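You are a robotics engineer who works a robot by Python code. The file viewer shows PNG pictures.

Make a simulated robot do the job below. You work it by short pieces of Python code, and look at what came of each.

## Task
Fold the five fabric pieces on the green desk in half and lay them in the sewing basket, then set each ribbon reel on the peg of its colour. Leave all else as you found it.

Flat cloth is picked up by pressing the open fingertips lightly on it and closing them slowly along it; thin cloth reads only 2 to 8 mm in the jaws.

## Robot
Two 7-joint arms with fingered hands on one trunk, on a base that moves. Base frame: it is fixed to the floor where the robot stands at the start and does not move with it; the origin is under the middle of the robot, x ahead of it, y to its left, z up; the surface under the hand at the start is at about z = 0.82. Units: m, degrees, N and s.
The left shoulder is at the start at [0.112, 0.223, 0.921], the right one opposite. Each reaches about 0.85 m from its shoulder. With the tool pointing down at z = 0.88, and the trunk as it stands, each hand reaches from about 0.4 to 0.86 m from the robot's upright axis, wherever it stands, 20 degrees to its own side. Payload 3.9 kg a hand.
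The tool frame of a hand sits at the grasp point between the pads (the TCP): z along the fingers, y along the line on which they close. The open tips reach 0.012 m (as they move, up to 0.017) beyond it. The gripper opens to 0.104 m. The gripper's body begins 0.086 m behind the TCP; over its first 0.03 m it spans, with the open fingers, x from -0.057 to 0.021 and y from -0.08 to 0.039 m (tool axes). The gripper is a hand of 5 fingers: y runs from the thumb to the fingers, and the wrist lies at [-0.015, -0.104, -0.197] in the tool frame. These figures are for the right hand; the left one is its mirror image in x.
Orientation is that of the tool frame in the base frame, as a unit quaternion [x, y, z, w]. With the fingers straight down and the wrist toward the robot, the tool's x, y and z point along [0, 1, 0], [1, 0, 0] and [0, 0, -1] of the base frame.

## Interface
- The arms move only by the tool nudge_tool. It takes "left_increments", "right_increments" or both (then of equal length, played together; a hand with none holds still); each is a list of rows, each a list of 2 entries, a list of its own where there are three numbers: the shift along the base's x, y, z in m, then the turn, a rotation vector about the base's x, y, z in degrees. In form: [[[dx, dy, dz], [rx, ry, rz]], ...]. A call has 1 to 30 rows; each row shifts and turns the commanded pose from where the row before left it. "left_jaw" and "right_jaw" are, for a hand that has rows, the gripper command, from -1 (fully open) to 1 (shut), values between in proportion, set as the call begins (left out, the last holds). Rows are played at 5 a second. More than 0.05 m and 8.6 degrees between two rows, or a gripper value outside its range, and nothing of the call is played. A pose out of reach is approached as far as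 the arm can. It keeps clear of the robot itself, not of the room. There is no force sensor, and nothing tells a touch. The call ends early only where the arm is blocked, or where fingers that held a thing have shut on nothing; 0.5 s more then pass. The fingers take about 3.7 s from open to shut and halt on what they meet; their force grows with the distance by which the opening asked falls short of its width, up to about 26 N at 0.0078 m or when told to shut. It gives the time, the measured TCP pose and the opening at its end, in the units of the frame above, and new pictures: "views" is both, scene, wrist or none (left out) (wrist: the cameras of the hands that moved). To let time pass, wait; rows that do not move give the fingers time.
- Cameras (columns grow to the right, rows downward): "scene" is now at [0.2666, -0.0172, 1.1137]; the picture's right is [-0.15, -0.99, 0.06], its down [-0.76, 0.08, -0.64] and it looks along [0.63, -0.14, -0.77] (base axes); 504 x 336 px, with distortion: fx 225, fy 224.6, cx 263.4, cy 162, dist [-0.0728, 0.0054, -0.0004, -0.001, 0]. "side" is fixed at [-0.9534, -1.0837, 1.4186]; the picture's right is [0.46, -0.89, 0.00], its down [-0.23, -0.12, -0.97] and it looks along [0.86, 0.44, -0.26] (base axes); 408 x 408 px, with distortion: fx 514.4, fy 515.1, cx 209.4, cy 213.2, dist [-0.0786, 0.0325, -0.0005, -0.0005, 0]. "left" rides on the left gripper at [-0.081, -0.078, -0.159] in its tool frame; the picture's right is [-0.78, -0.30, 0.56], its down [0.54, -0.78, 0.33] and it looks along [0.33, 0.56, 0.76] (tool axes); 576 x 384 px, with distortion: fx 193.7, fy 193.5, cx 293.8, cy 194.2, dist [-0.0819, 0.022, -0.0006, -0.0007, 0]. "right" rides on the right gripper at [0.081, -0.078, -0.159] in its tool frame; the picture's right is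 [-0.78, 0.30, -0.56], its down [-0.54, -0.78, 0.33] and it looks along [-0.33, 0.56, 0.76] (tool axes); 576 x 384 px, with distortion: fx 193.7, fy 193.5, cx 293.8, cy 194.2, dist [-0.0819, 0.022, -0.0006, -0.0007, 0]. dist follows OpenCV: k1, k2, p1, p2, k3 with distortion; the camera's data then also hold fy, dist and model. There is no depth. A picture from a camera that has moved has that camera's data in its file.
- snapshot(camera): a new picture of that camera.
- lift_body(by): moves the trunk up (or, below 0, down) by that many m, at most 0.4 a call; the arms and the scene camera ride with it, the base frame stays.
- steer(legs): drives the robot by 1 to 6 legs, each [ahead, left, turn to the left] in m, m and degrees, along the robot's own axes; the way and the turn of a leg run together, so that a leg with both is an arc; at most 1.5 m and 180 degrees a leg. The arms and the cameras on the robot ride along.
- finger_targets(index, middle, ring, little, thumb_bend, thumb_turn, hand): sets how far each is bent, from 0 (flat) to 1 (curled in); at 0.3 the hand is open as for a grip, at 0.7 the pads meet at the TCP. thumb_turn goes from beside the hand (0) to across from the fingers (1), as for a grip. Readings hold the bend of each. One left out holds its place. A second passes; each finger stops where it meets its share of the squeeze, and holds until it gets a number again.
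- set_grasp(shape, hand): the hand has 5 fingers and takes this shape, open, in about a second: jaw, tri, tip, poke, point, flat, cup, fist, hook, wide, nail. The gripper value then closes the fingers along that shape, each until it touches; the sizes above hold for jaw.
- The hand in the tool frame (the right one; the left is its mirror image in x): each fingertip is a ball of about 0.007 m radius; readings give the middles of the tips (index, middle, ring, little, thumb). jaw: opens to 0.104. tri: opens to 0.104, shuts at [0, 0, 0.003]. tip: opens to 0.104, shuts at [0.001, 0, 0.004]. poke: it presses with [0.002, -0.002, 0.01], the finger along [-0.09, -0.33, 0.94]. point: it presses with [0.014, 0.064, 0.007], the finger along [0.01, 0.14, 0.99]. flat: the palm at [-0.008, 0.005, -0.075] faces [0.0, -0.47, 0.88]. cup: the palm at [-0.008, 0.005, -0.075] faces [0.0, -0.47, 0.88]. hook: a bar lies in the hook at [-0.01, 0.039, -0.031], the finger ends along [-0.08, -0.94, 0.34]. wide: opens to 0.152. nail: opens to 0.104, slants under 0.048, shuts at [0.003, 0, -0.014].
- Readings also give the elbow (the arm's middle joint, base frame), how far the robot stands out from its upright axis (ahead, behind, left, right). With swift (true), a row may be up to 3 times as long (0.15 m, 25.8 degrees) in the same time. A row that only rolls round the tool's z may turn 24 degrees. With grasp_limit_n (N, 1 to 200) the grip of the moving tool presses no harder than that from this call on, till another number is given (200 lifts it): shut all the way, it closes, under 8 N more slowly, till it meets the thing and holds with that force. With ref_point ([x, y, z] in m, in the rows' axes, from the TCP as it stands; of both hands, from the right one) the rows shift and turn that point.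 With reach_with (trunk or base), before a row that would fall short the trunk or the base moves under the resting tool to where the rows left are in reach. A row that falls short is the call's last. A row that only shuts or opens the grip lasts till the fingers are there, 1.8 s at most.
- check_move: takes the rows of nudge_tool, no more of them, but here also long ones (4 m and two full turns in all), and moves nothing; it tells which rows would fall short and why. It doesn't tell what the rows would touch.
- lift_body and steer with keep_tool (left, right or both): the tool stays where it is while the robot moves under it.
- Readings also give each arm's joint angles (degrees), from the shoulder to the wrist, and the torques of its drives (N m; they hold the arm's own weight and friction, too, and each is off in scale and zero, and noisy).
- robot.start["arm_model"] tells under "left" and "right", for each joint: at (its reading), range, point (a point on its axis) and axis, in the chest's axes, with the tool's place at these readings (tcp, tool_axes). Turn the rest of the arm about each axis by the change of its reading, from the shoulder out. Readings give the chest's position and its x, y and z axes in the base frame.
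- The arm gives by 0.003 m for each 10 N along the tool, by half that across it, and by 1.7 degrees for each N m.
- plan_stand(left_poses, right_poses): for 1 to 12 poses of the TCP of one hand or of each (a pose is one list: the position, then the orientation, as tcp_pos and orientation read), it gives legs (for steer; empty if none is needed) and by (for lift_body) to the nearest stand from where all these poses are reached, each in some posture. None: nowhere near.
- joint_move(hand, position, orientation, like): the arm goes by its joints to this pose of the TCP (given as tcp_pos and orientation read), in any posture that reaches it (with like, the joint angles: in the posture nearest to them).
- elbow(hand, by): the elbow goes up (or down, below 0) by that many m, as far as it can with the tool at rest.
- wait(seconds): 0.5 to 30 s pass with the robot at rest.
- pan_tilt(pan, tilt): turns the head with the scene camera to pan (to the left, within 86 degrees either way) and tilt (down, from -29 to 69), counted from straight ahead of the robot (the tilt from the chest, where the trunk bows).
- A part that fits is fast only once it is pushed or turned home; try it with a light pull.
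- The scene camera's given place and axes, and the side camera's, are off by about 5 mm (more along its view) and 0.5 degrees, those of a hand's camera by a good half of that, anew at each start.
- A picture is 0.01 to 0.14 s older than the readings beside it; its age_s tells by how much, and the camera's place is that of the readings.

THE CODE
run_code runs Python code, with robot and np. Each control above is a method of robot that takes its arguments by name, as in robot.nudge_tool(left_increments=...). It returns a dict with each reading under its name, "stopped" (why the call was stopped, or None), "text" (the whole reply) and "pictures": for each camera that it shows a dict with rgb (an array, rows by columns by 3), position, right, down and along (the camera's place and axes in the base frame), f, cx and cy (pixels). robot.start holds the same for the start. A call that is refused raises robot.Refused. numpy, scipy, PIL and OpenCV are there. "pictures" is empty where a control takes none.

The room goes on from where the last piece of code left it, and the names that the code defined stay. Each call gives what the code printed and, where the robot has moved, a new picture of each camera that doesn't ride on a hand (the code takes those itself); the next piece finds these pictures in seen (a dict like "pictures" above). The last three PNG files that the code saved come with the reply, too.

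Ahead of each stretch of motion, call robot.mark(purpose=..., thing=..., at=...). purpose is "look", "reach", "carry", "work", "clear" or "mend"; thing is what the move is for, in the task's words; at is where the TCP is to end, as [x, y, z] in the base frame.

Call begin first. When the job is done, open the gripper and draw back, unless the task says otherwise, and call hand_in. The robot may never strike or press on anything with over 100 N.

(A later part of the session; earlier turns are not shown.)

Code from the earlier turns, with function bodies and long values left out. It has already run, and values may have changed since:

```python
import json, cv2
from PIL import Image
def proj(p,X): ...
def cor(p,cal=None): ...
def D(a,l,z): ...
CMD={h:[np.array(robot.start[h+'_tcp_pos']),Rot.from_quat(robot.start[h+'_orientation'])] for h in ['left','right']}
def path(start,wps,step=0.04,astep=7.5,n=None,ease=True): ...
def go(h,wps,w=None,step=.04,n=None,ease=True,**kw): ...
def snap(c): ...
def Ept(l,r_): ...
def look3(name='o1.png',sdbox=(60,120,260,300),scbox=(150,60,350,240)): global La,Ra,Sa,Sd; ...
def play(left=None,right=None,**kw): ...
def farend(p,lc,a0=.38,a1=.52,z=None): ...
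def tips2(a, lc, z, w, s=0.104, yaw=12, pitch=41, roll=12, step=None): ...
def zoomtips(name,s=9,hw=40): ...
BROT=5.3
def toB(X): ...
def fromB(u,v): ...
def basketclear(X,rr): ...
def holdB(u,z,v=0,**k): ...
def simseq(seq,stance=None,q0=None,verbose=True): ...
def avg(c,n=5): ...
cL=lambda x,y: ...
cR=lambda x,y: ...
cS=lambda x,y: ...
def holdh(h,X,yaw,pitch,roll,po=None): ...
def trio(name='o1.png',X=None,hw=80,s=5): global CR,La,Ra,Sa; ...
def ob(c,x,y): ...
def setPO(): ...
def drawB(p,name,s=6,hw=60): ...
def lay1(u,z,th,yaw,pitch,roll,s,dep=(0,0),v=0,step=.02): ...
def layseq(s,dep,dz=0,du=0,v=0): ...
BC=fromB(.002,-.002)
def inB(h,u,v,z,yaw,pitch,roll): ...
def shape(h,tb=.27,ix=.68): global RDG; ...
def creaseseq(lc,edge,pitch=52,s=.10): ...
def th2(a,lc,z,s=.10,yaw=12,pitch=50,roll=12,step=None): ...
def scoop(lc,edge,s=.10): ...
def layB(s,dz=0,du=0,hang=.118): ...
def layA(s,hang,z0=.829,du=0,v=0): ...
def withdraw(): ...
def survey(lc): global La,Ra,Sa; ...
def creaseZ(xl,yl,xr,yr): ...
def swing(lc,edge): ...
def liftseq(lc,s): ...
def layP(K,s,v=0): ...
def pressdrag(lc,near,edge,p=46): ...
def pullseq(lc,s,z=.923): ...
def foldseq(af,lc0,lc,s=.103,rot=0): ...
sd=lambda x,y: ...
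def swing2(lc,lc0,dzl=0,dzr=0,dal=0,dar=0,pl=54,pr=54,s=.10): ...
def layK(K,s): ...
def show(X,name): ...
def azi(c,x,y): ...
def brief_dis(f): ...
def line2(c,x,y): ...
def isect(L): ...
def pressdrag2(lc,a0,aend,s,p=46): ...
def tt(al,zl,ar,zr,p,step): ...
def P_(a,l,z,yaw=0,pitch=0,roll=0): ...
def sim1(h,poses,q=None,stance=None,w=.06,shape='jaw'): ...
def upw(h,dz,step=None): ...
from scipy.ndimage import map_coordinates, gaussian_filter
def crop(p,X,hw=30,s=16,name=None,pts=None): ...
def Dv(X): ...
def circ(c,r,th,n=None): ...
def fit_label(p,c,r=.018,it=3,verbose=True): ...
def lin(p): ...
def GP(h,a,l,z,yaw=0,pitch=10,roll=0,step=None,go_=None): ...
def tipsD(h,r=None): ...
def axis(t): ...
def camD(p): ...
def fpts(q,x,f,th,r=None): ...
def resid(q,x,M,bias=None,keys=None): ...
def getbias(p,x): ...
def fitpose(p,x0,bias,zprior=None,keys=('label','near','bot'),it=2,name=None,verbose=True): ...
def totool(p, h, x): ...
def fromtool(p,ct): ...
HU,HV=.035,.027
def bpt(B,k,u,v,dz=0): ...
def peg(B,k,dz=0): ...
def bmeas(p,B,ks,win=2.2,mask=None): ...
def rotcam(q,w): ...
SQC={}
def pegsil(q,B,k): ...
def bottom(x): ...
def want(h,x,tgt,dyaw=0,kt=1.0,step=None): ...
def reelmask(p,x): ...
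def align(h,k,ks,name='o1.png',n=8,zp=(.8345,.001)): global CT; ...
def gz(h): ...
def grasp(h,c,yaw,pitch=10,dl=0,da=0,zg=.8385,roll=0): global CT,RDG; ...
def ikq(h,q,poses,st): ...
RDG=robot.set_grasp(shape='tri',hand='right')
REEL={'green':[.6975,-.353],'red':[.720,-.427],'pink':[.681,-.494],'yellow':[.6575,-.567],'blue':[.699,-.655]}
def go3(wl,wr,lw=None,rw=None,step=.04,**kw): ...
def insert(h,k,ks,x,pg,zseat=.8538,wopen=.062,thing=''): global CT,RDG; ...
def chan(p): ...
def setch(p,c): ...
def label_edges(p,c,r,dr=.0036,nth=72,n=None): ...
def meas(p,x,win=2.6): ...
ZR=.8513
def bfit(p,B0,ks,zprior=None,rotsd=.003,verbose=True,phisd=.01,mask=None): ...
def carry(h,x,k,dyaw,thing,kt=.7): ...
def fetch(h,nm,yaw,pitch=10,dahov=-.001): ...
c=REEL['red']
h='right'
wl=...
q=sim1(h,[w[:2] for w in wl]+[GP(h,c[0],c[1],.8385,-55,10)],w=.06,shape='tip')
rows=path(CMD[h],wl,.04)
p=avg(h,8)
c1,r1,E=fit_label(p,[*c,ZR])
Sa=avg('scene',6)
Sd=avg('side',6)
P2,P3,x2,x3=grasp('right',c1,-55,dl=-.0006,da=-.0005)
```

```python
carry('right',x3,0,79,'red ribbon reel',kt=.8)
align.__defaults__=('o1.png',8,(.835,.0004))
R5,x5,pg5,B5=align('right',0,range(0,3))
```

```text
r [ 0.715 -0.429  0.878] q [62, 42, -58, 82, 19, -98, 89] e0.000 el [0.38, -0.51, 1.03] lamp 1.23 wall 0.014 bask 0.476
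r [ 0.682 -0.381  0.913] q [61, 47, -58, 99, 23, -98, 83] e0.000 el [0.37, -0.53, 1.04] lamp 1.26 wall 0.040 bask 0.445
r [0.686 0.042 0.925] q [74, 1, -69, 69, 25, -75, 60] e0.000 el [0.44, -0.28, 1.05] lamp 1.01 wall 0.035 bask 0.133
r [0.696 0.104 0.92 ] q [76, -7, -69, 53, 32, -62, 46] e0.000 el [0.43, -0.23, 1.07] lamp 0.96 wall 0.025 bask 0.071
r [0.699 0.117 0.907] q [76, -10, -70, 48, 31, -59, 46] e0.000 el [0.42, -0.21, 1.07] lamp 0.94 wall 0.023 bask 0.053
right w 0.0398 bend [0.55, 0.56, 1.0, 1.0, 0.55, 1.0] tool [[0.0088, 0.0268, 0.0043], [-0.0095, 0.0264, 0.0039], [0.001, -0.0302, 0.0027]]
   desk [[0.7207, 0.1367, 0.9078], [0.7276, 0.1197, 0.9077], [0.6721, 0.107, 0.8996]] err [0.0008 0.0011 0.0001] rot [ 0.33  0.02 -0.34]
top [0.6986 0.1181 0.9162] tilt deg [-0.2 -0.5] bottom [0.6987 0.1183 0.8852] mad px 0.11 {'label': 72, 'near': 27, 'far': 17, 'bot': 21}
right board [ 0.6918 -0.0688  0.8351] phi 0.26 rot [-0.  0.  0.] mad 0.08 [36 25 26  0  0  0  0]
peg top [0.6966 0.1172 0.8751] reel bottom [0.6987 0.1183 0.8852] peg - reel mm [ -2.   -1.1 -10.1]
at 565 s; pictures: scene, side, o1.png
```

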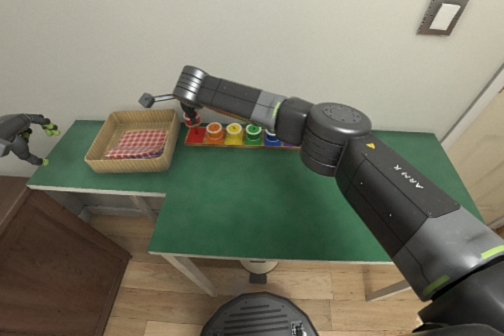

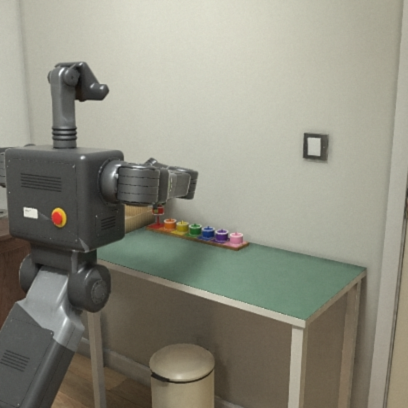

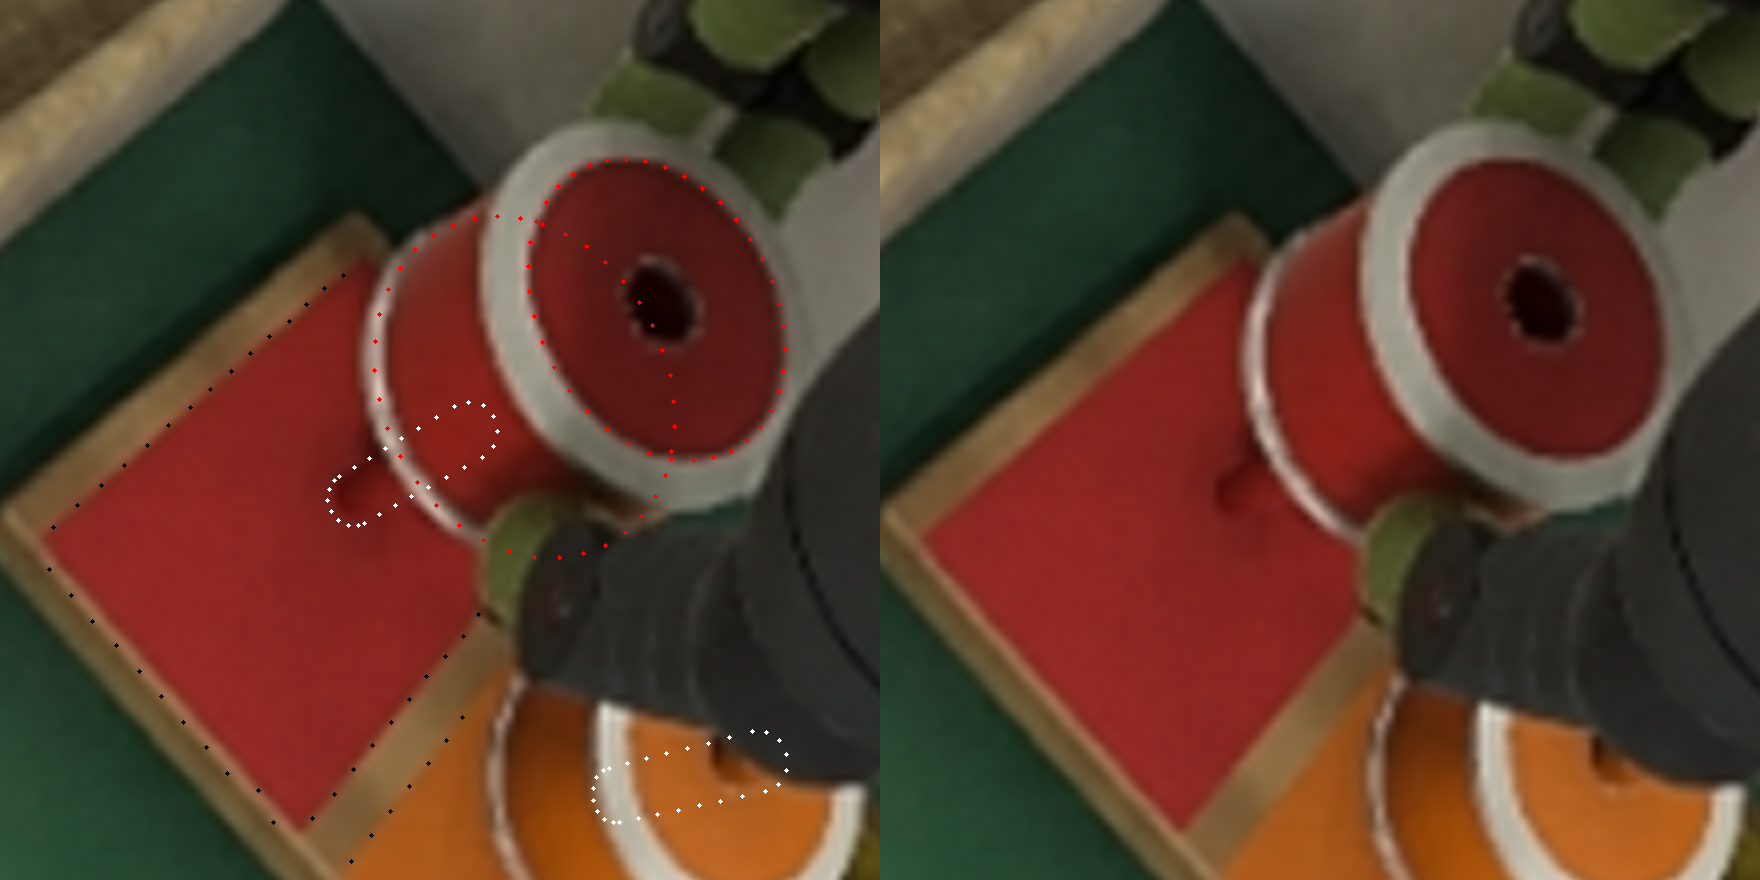

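```python
def bmeas(p,B,ks,win=2.2,mask=None):
    q=cor(p); I=p['rgb'].astype(float)/255; H,W=I.shape[:2]; out=[]
    s=np.linspace(-4,4,81); chs=lambda V:V/(V.sum(-1,keepdims=True)+1e-9); wood=np.array([.43,.35,.22])
    for k in ks:
        ed=[(u,sg*HV,0,sg) for u in np.linspace(-.031,.031,15) for sg in (1,-1)]+[(sg*HU,v,sg,0) for v in np.linspace(-.023,.023,11) for sg in (1,-1)]
        for u,v,nu,nv in ed:
            P=proj(q,Dv(bpt(B,k,u,v)))
            if not np.isfinite(P).all() or not(6<P[0]<W-6 and 6<P[1]<H-6): continue
            if mask is not None and mask(P): continue
            T=proj(q,Dv(bpt(B,k,u+1e-3*nv,v+1e-3*nu)))-P; N=np.array([T[1],-T[0]]); N/=np.linalg.norm(N)
            N*=np.sign((proj(q,Dv(bpt(B,k,u+1e-3*nu,v+1e-3*nv)))-P)@N)
            L=P+s[:,None]*N; V=np.stack([map_coordinates(I[...,c],[L[:,1],L[:,0]],order=1) for c in range(3)],1); C=chs(V)
            if np.abs(C[0]-SQC[k]).max()>.06: continue
            d=wood-C[0]; t=(C-C[0])@d/(d@d); j=np.argmax(t>.5)
            if t.max()<.8 or j<15 or j>68: continue
            if np.abs(C[min(80,j+15)]-wood).max()>.075: continue
            a_,b_=V[max(0,j-16)],V[min(80,j+13)]; dd=b_-a_; tt_=(V-a_)@dd/(dd@dd); j0=max(0,j-16); j=j0+np.argmax(tt_[j0:]>.5)
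            if j<1: continue
            e=s[j-1]+(.5-tt_[j-1])/(tt_[j]-tt_[j-1]+1e-12)*(s[1]-s[0])
            out.append((k,u,v,nu,nv,P+e*N,N))
    return out
R5,x5,pg5,B5=align('right',0,range(0,3))
```

```text
top [0.6986 0.1181 0.9162] tilt deg [-0.2 -0.5] bottom [0.6987 0.1183 0.8852] mad px 0.11 {'label': 72, 'near': 27, 'far': 18, 'bot': 21}
right board [ 0.6932 -0.0687  0.8352] phi 0.18 rot [0.01 0.02 0.02] mad 0.07 [35 25 27  0  0  0  0]
peg top [0.6982 0.1172 0.8753] reel bottom [0.6987 0.1183 0.8852] peg - reel mm [-0.5 -1.1 -9.9]
at 565 s; pictures: o1.png
```

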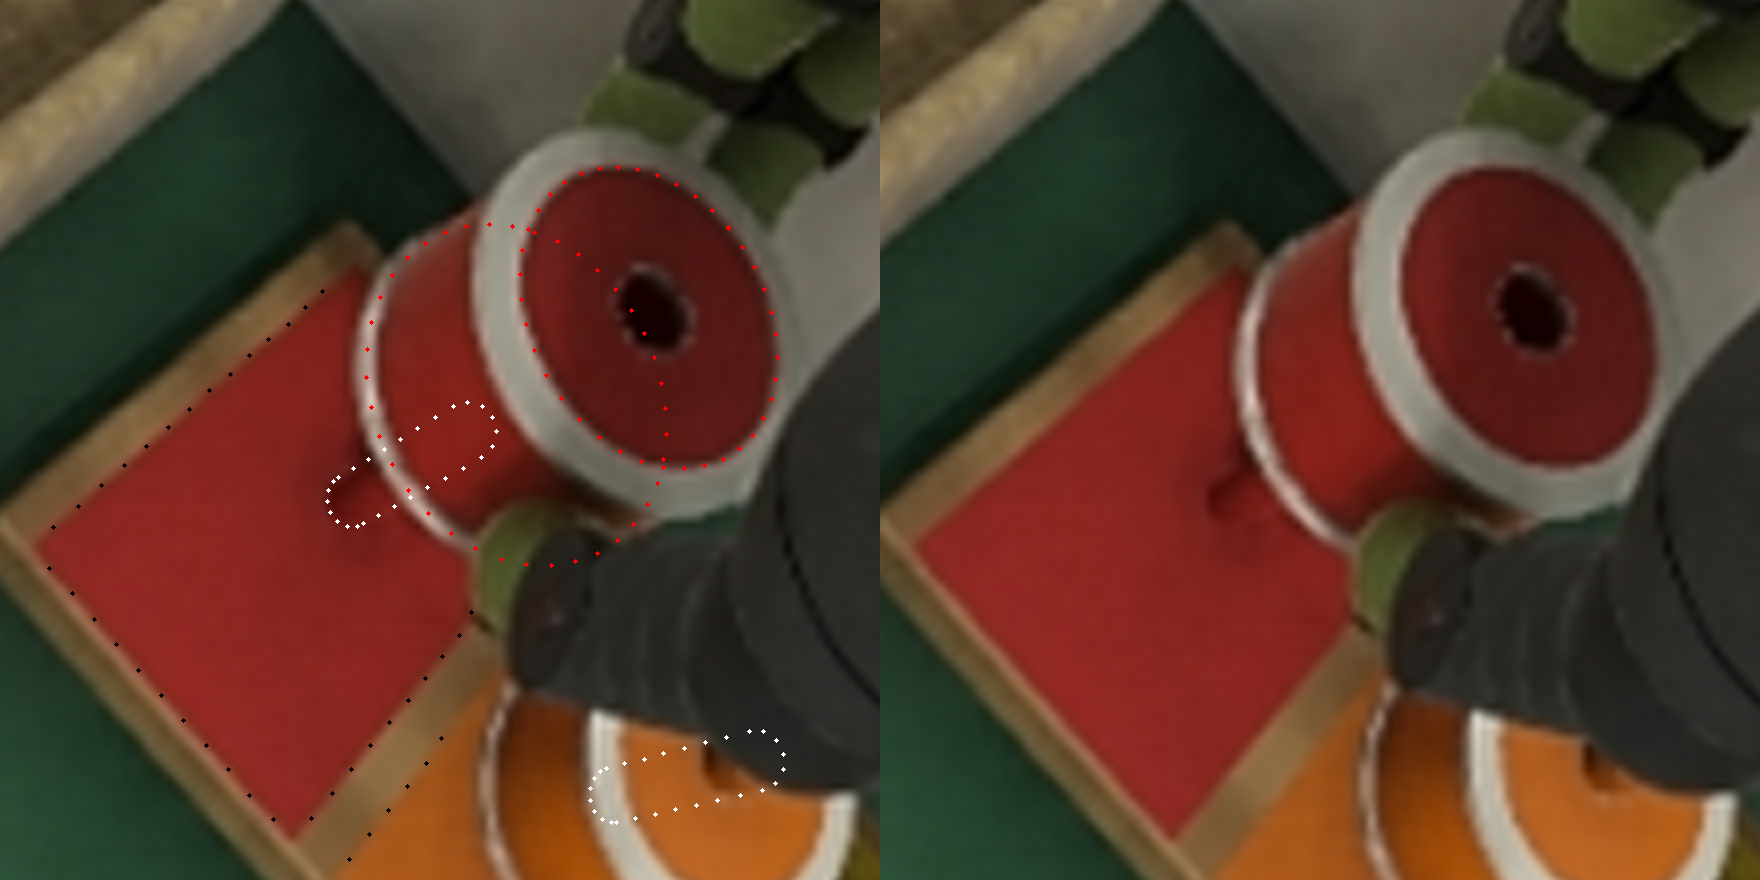

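```python
ok=insert('right',0,range(0,3),x5,pg5,zseat=.853,wopen=.062,thing='red ribbon reel'); print(ok)
```

```text
top [0.6979 0.1168 0.8943] tilt deg [-0.  -0.1] bottom [0.6979 0.1169 0.8633] mad px 0.12 {'label': 72, 'near': 28, 'far': 17, 'bot': 20}
right board [ 0.6928 -0.0687  0.8349] phi 0.19 rot [-0.01  0.    0.02] mad 0.06 [30 24 28  0  0  0  0]
peg top [0.6978 0.1173 0.8749] reel bottom [0.6979 0.1169 0.8633] peg - reel mm [-0.1  0.4 11.6]
shift in the fingers mm [-0.1  0.1  0. ]
top [0.6984 0.1167 0.8657] tilt deg [-0.5 -0.2] bottom [0.6987 0.1168 0.8347] mad px 0.08 {'label': 72, 'near': 27, 'far': 20, 'bot': 18}
right board [ 0.693  -0.0687  0.8349] phi 0.20 rot [-0.02 -0.01  0.02] mad 0.07 [23 23 27  0  0  0  0]
peg top [0.6979 0.1173 0.8749] reel bottom [0.6987 0.1168 0.8347] peg - reel mm [-0.7  0.5 40.2]
None 570.4 0.0622
top [0.6983 0.1167 0.8656] tilt deg [-0.3  0.4] bottom [0.6984 0.1165 0.8346] mad px 0.09 {'label': 72, 'near': 28, 'far': 23, 'bot': 26}
right board [ 0.6931 -0.0689  0.8351] phi 0.20 rot [0.01 0.01 0.02] mad 0.06 [19 20 29  0  0  0  0]
peg top [0.698  0.1171 0.8751] reel bottom [0.6984 0.1165 0.8346] peg - reel mm [-0.4  0.6 40.5]
True
at 570 s; pictures: scene, side, o2.png, o1.png
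```

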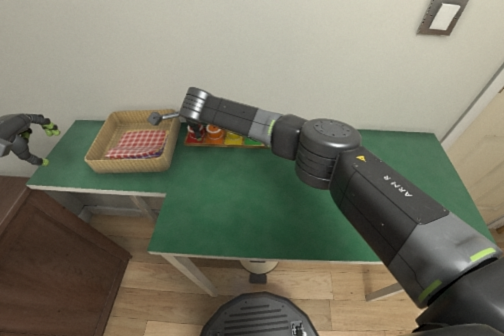

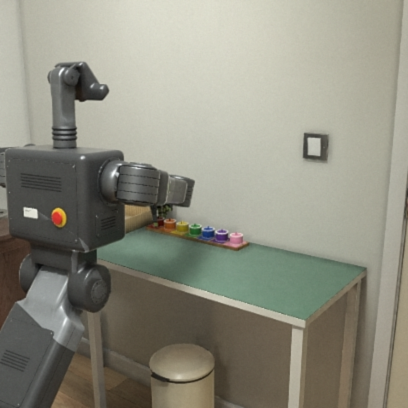

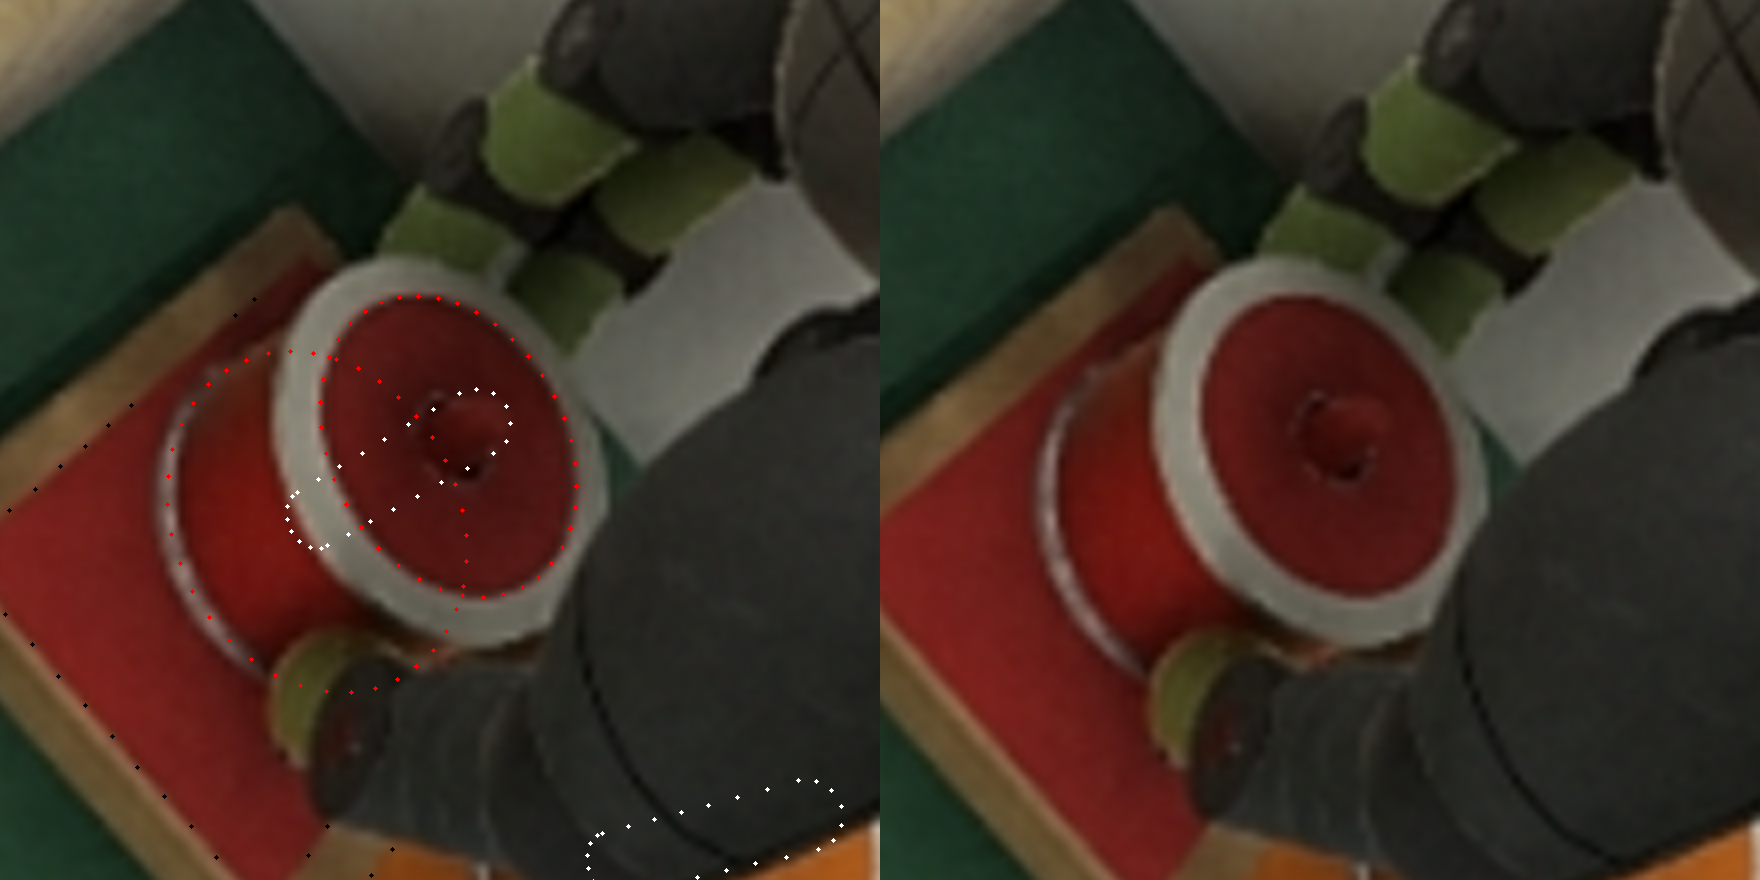

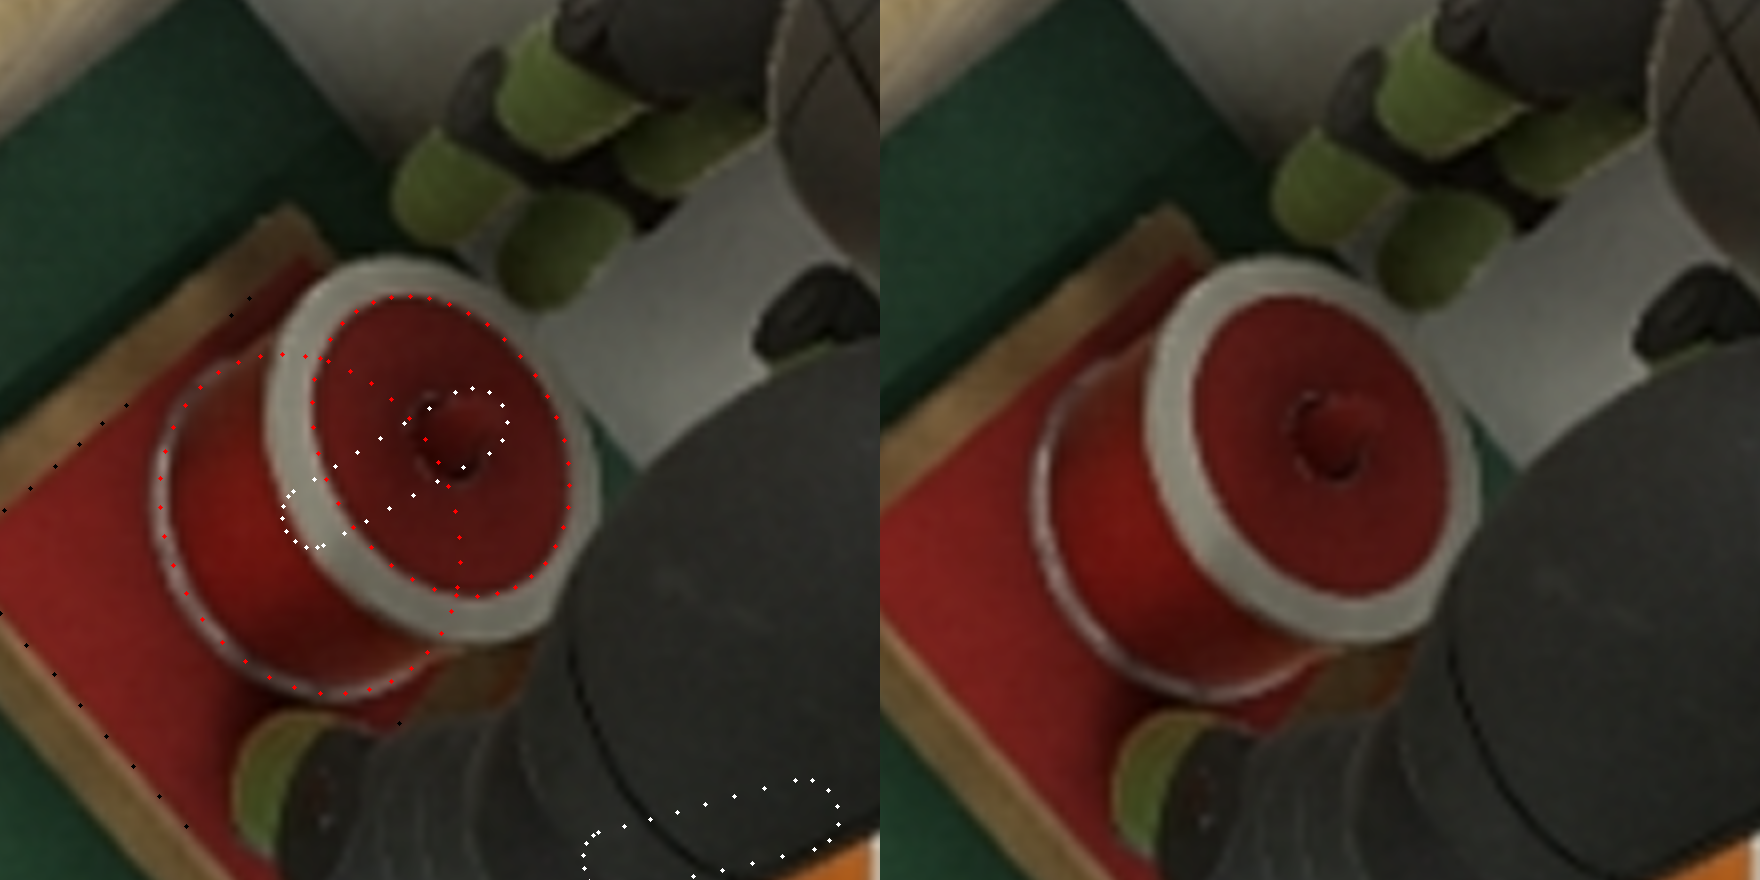

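```python
Rb=avg('right',6)
h='right'
wl=[(CMD[h][0]+D(-.001,0,.038),CMD[h][1],.014),GP(h,.665,.07,.935,21,11,step=.032),GP(h,.59,-.15,.97,13,15,step=.046),GP(h,.53,-.37,.98,6,19,step=.045)]
sim1(h,[w[:2] for w in wl],w=.06,shape='tip')
robot.mark(purpose='clear',thing='red ribbon reel',at=[float(v) for v in wl[-1][0]])
r=go(h,wl,quiet=True); tipsD(h)
Ra=avg('right',6); La=avg('left',6); Sa=avg('scene',8)
up_=lambda a,s: cv2.resize(np.ascontiguousarray(a),None,fx=s,fy=s,interpolation=cv2.INTER_CUBIC)
Image.fromarray(np.hstack([up_(Rb['rgb'][:230,:260],4),up_(La['rgb'][:230,290:550],4)])).save('o1.png')
Image.fromarray(up_(Ra['rgb'][:260,:330],5)).save('o2.png')
Image.fromarray(up_(Sa['rgb'][95:190,70:340],6)).save('s0.png')
```

```text
r [0.698 0.115 0.895] q [81, -9, -83, 48, 41, -54, 53] e0.000 el [0.43, -0.22, 1.09] lamp 0.95 wall 0.024 bask 0.048
r [0.665 0.07  0.939] q [83, 3, -83, 73, 37, -68, 63] e0.000 el [0.45, -0.28, 1.1] lamp 1.02 wall 0.056 bask 0.107
r [ 0.59  -0.15   0.974] q [81, 42, -80, 122, 34, -81, 75] e0.000 el [0.41, -0.5, 1.11] lamp 1.23 wall 0.132 bask 0.322
r [ 0.53  -0.37   0.984] q [76, 90, -78, 141, 35, -58, 70] e0.000 el [0.2, -0.65, 1.15] lamp 1.38 wall 0.193 bask 0.539
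right w 0.0626 bend [0.46, 0.46, 0.95, 0.96, 0.46, 0.99] tool [[0.009, 0.0377, 0.0042], [-0.0086, 0.0381, 0.004], [-0.0005, -0.0397, 0.0035]]
   desk [[0.5663, -0.3572, 0.9927], [0.5683, -0.3747, 0.9931], [0.4942, -0.374, 0.9681]] err [0.0005 0.0005 0.0008] rot [-0.07 -0.07 -0.26]
at 575 s; pictures: scene, side, o2.png, s0.png
```

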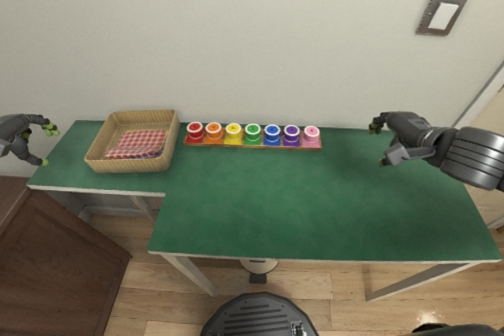

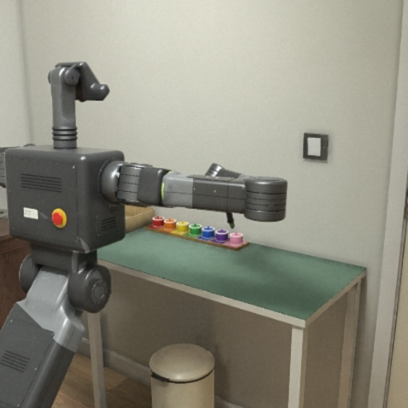

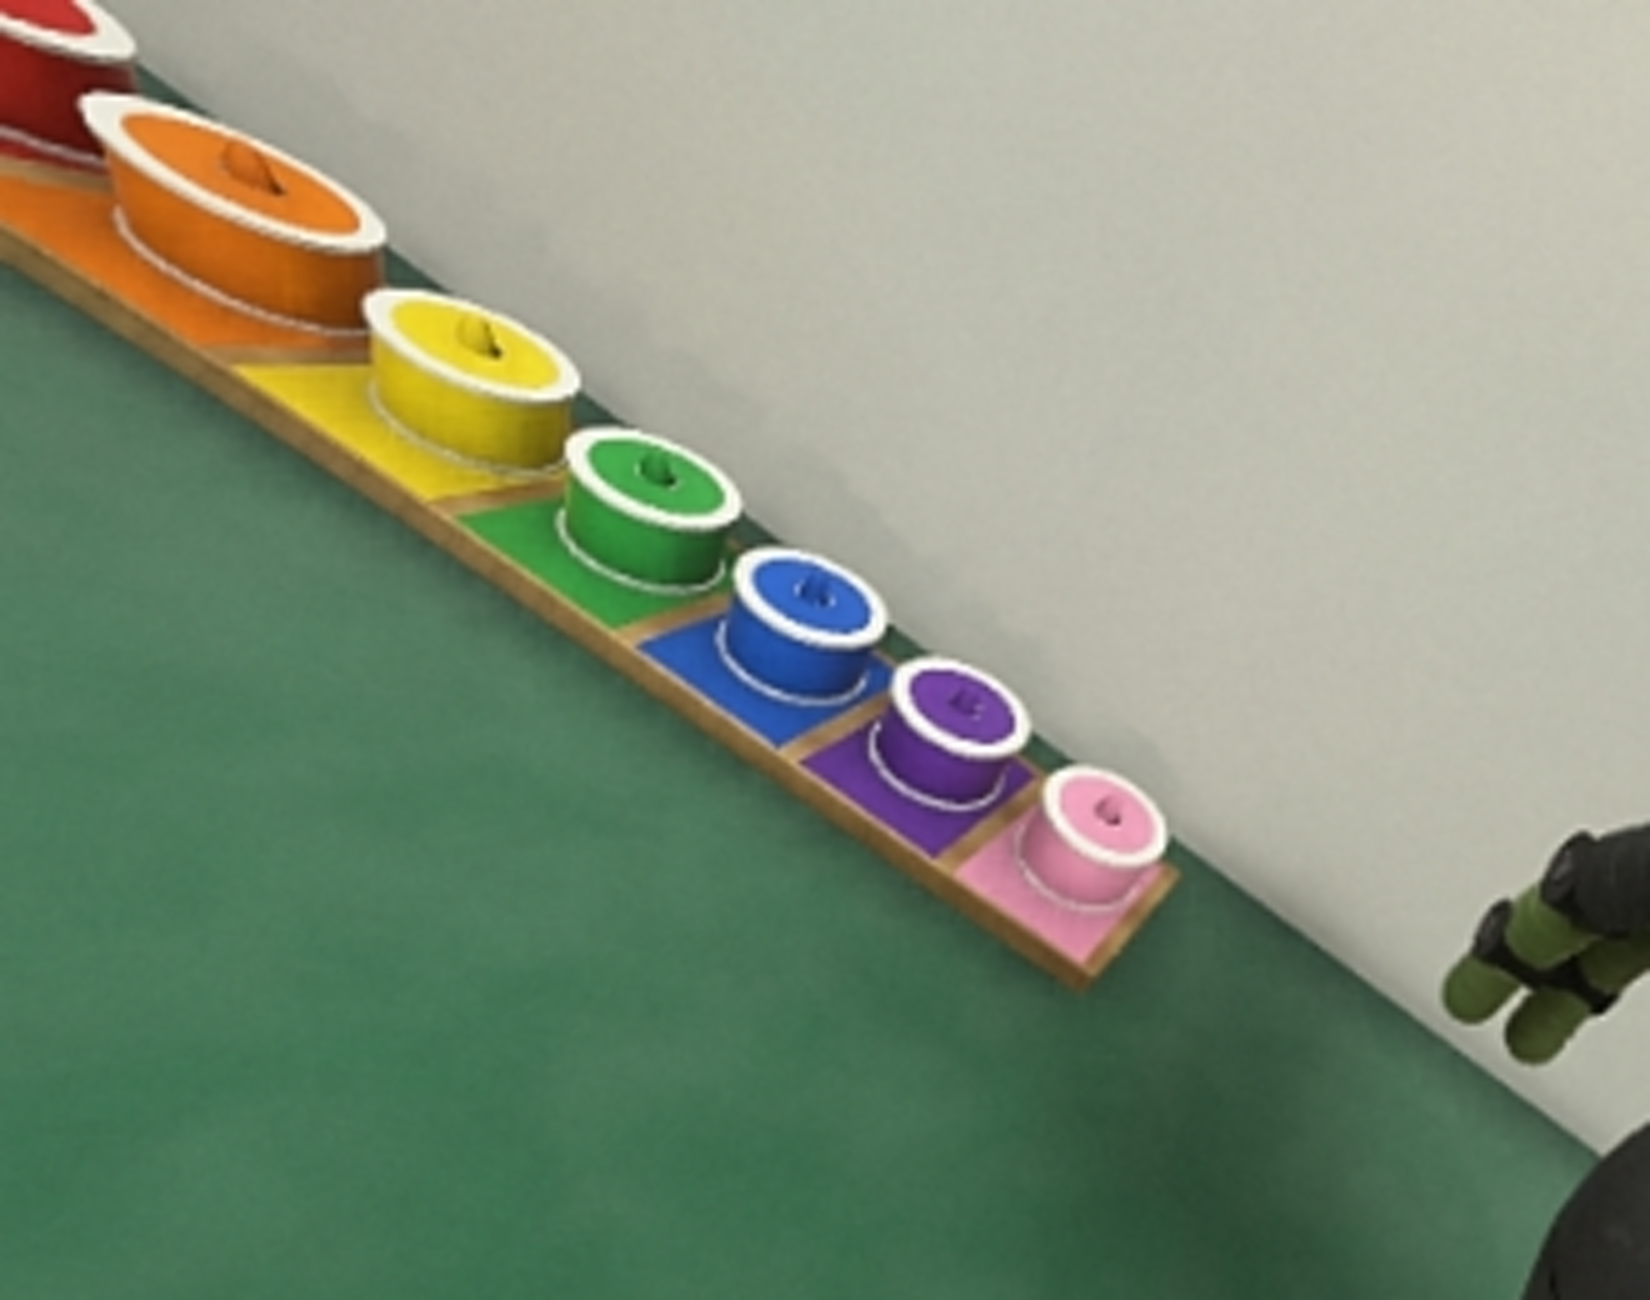

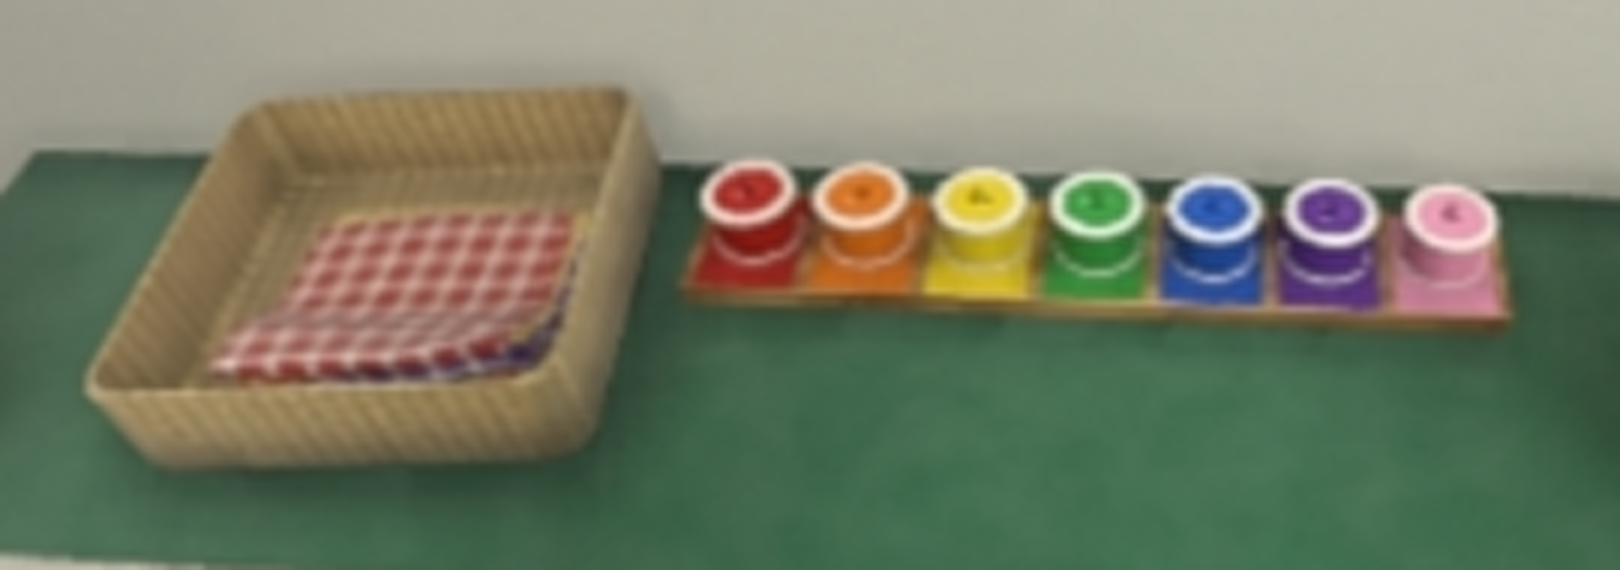

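```python
Image.fromarray(np.hstack([up_(Rb['rgb'][:230,:260],3),up_(La['rgb'][60:290,250:510],3)])).save('b1.png')
Sd=avg('side',6); Image.fromarray(up_(Sd['rgb'],3)).save('b2.png')
Image.fromarray(up_(La['rgb'],2)).save('b3.png')
print(RDG['left_width'],RDG['right_width'],BC,BROT)
```

```text
0.0615 0.0626 [0.65   0.2944] 5.3
at 575 s; pictures: b1.png, b2.png, b3.png
```

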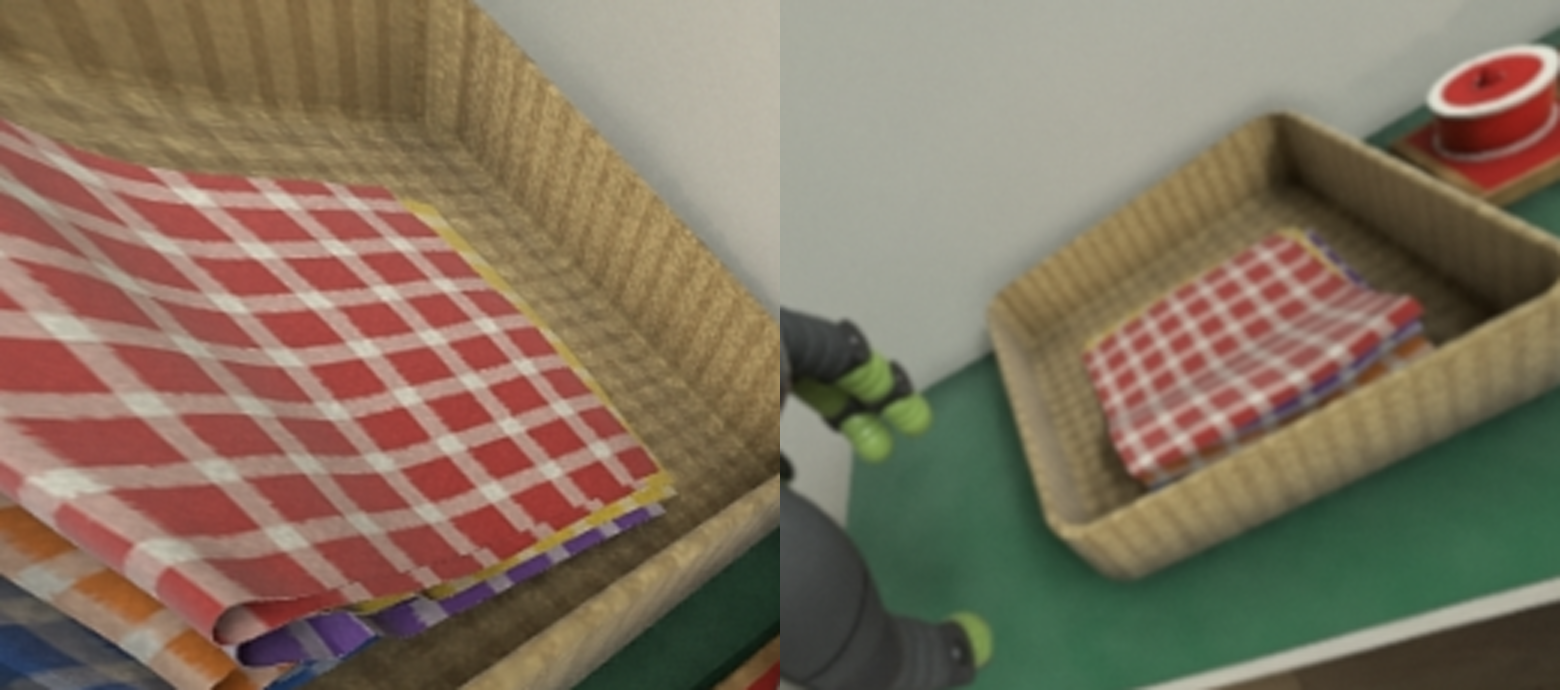

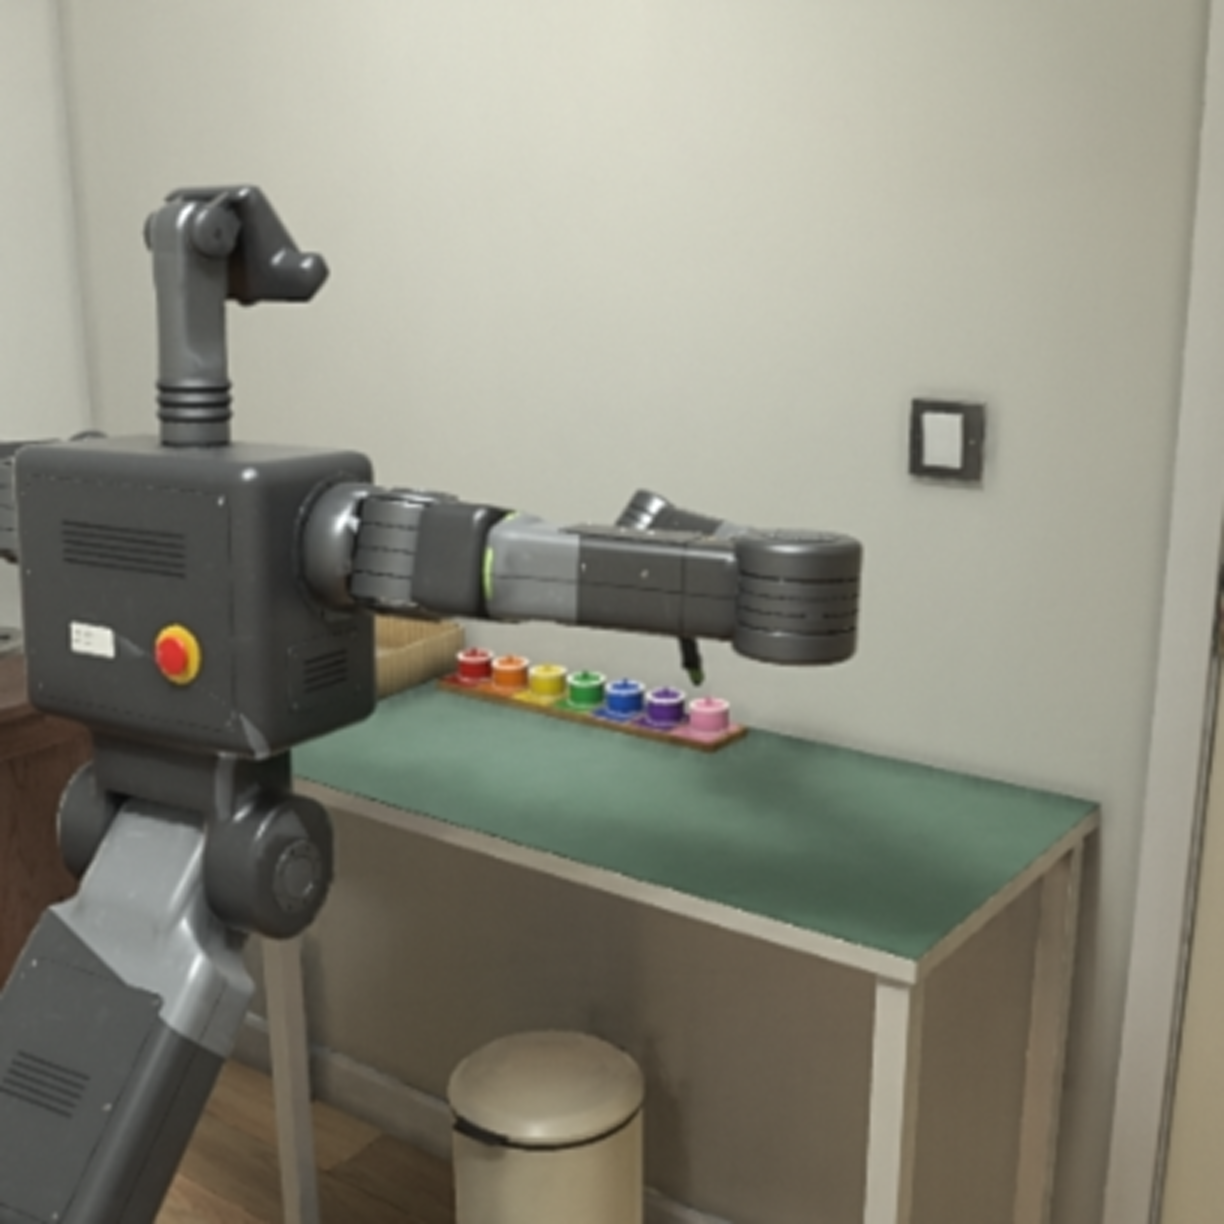

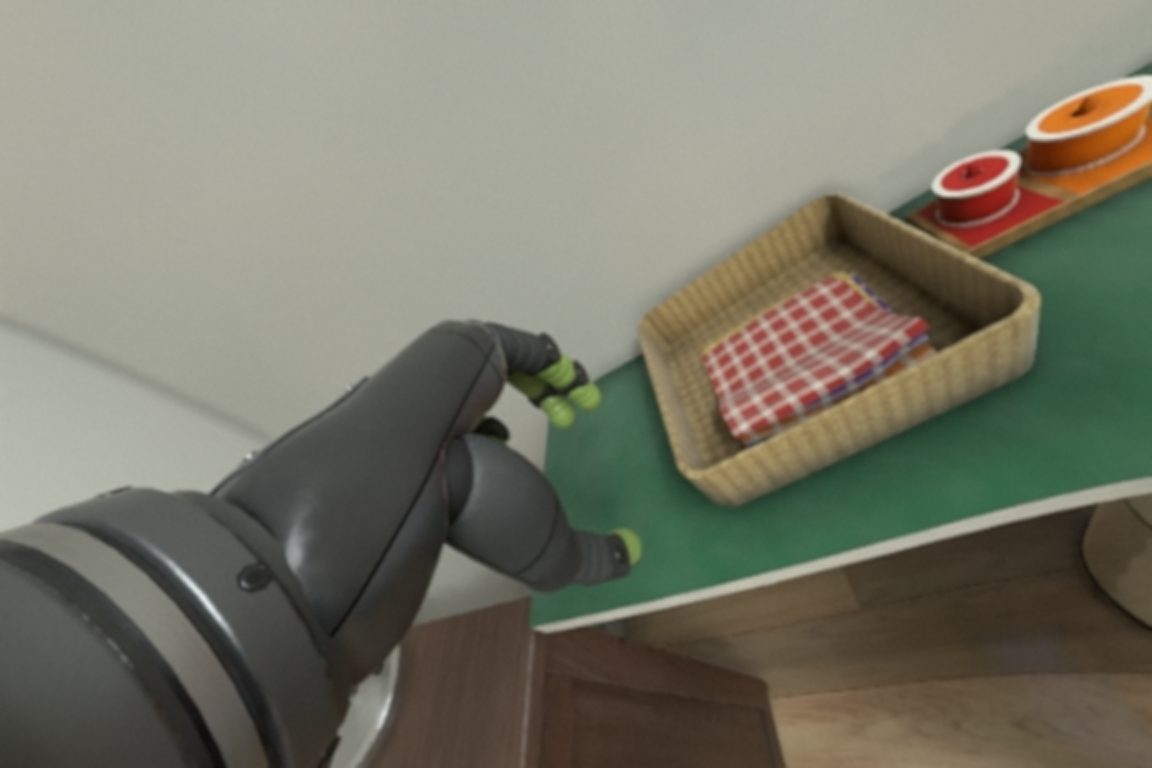

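Request:
hand_in()

```text
Handed in.
```

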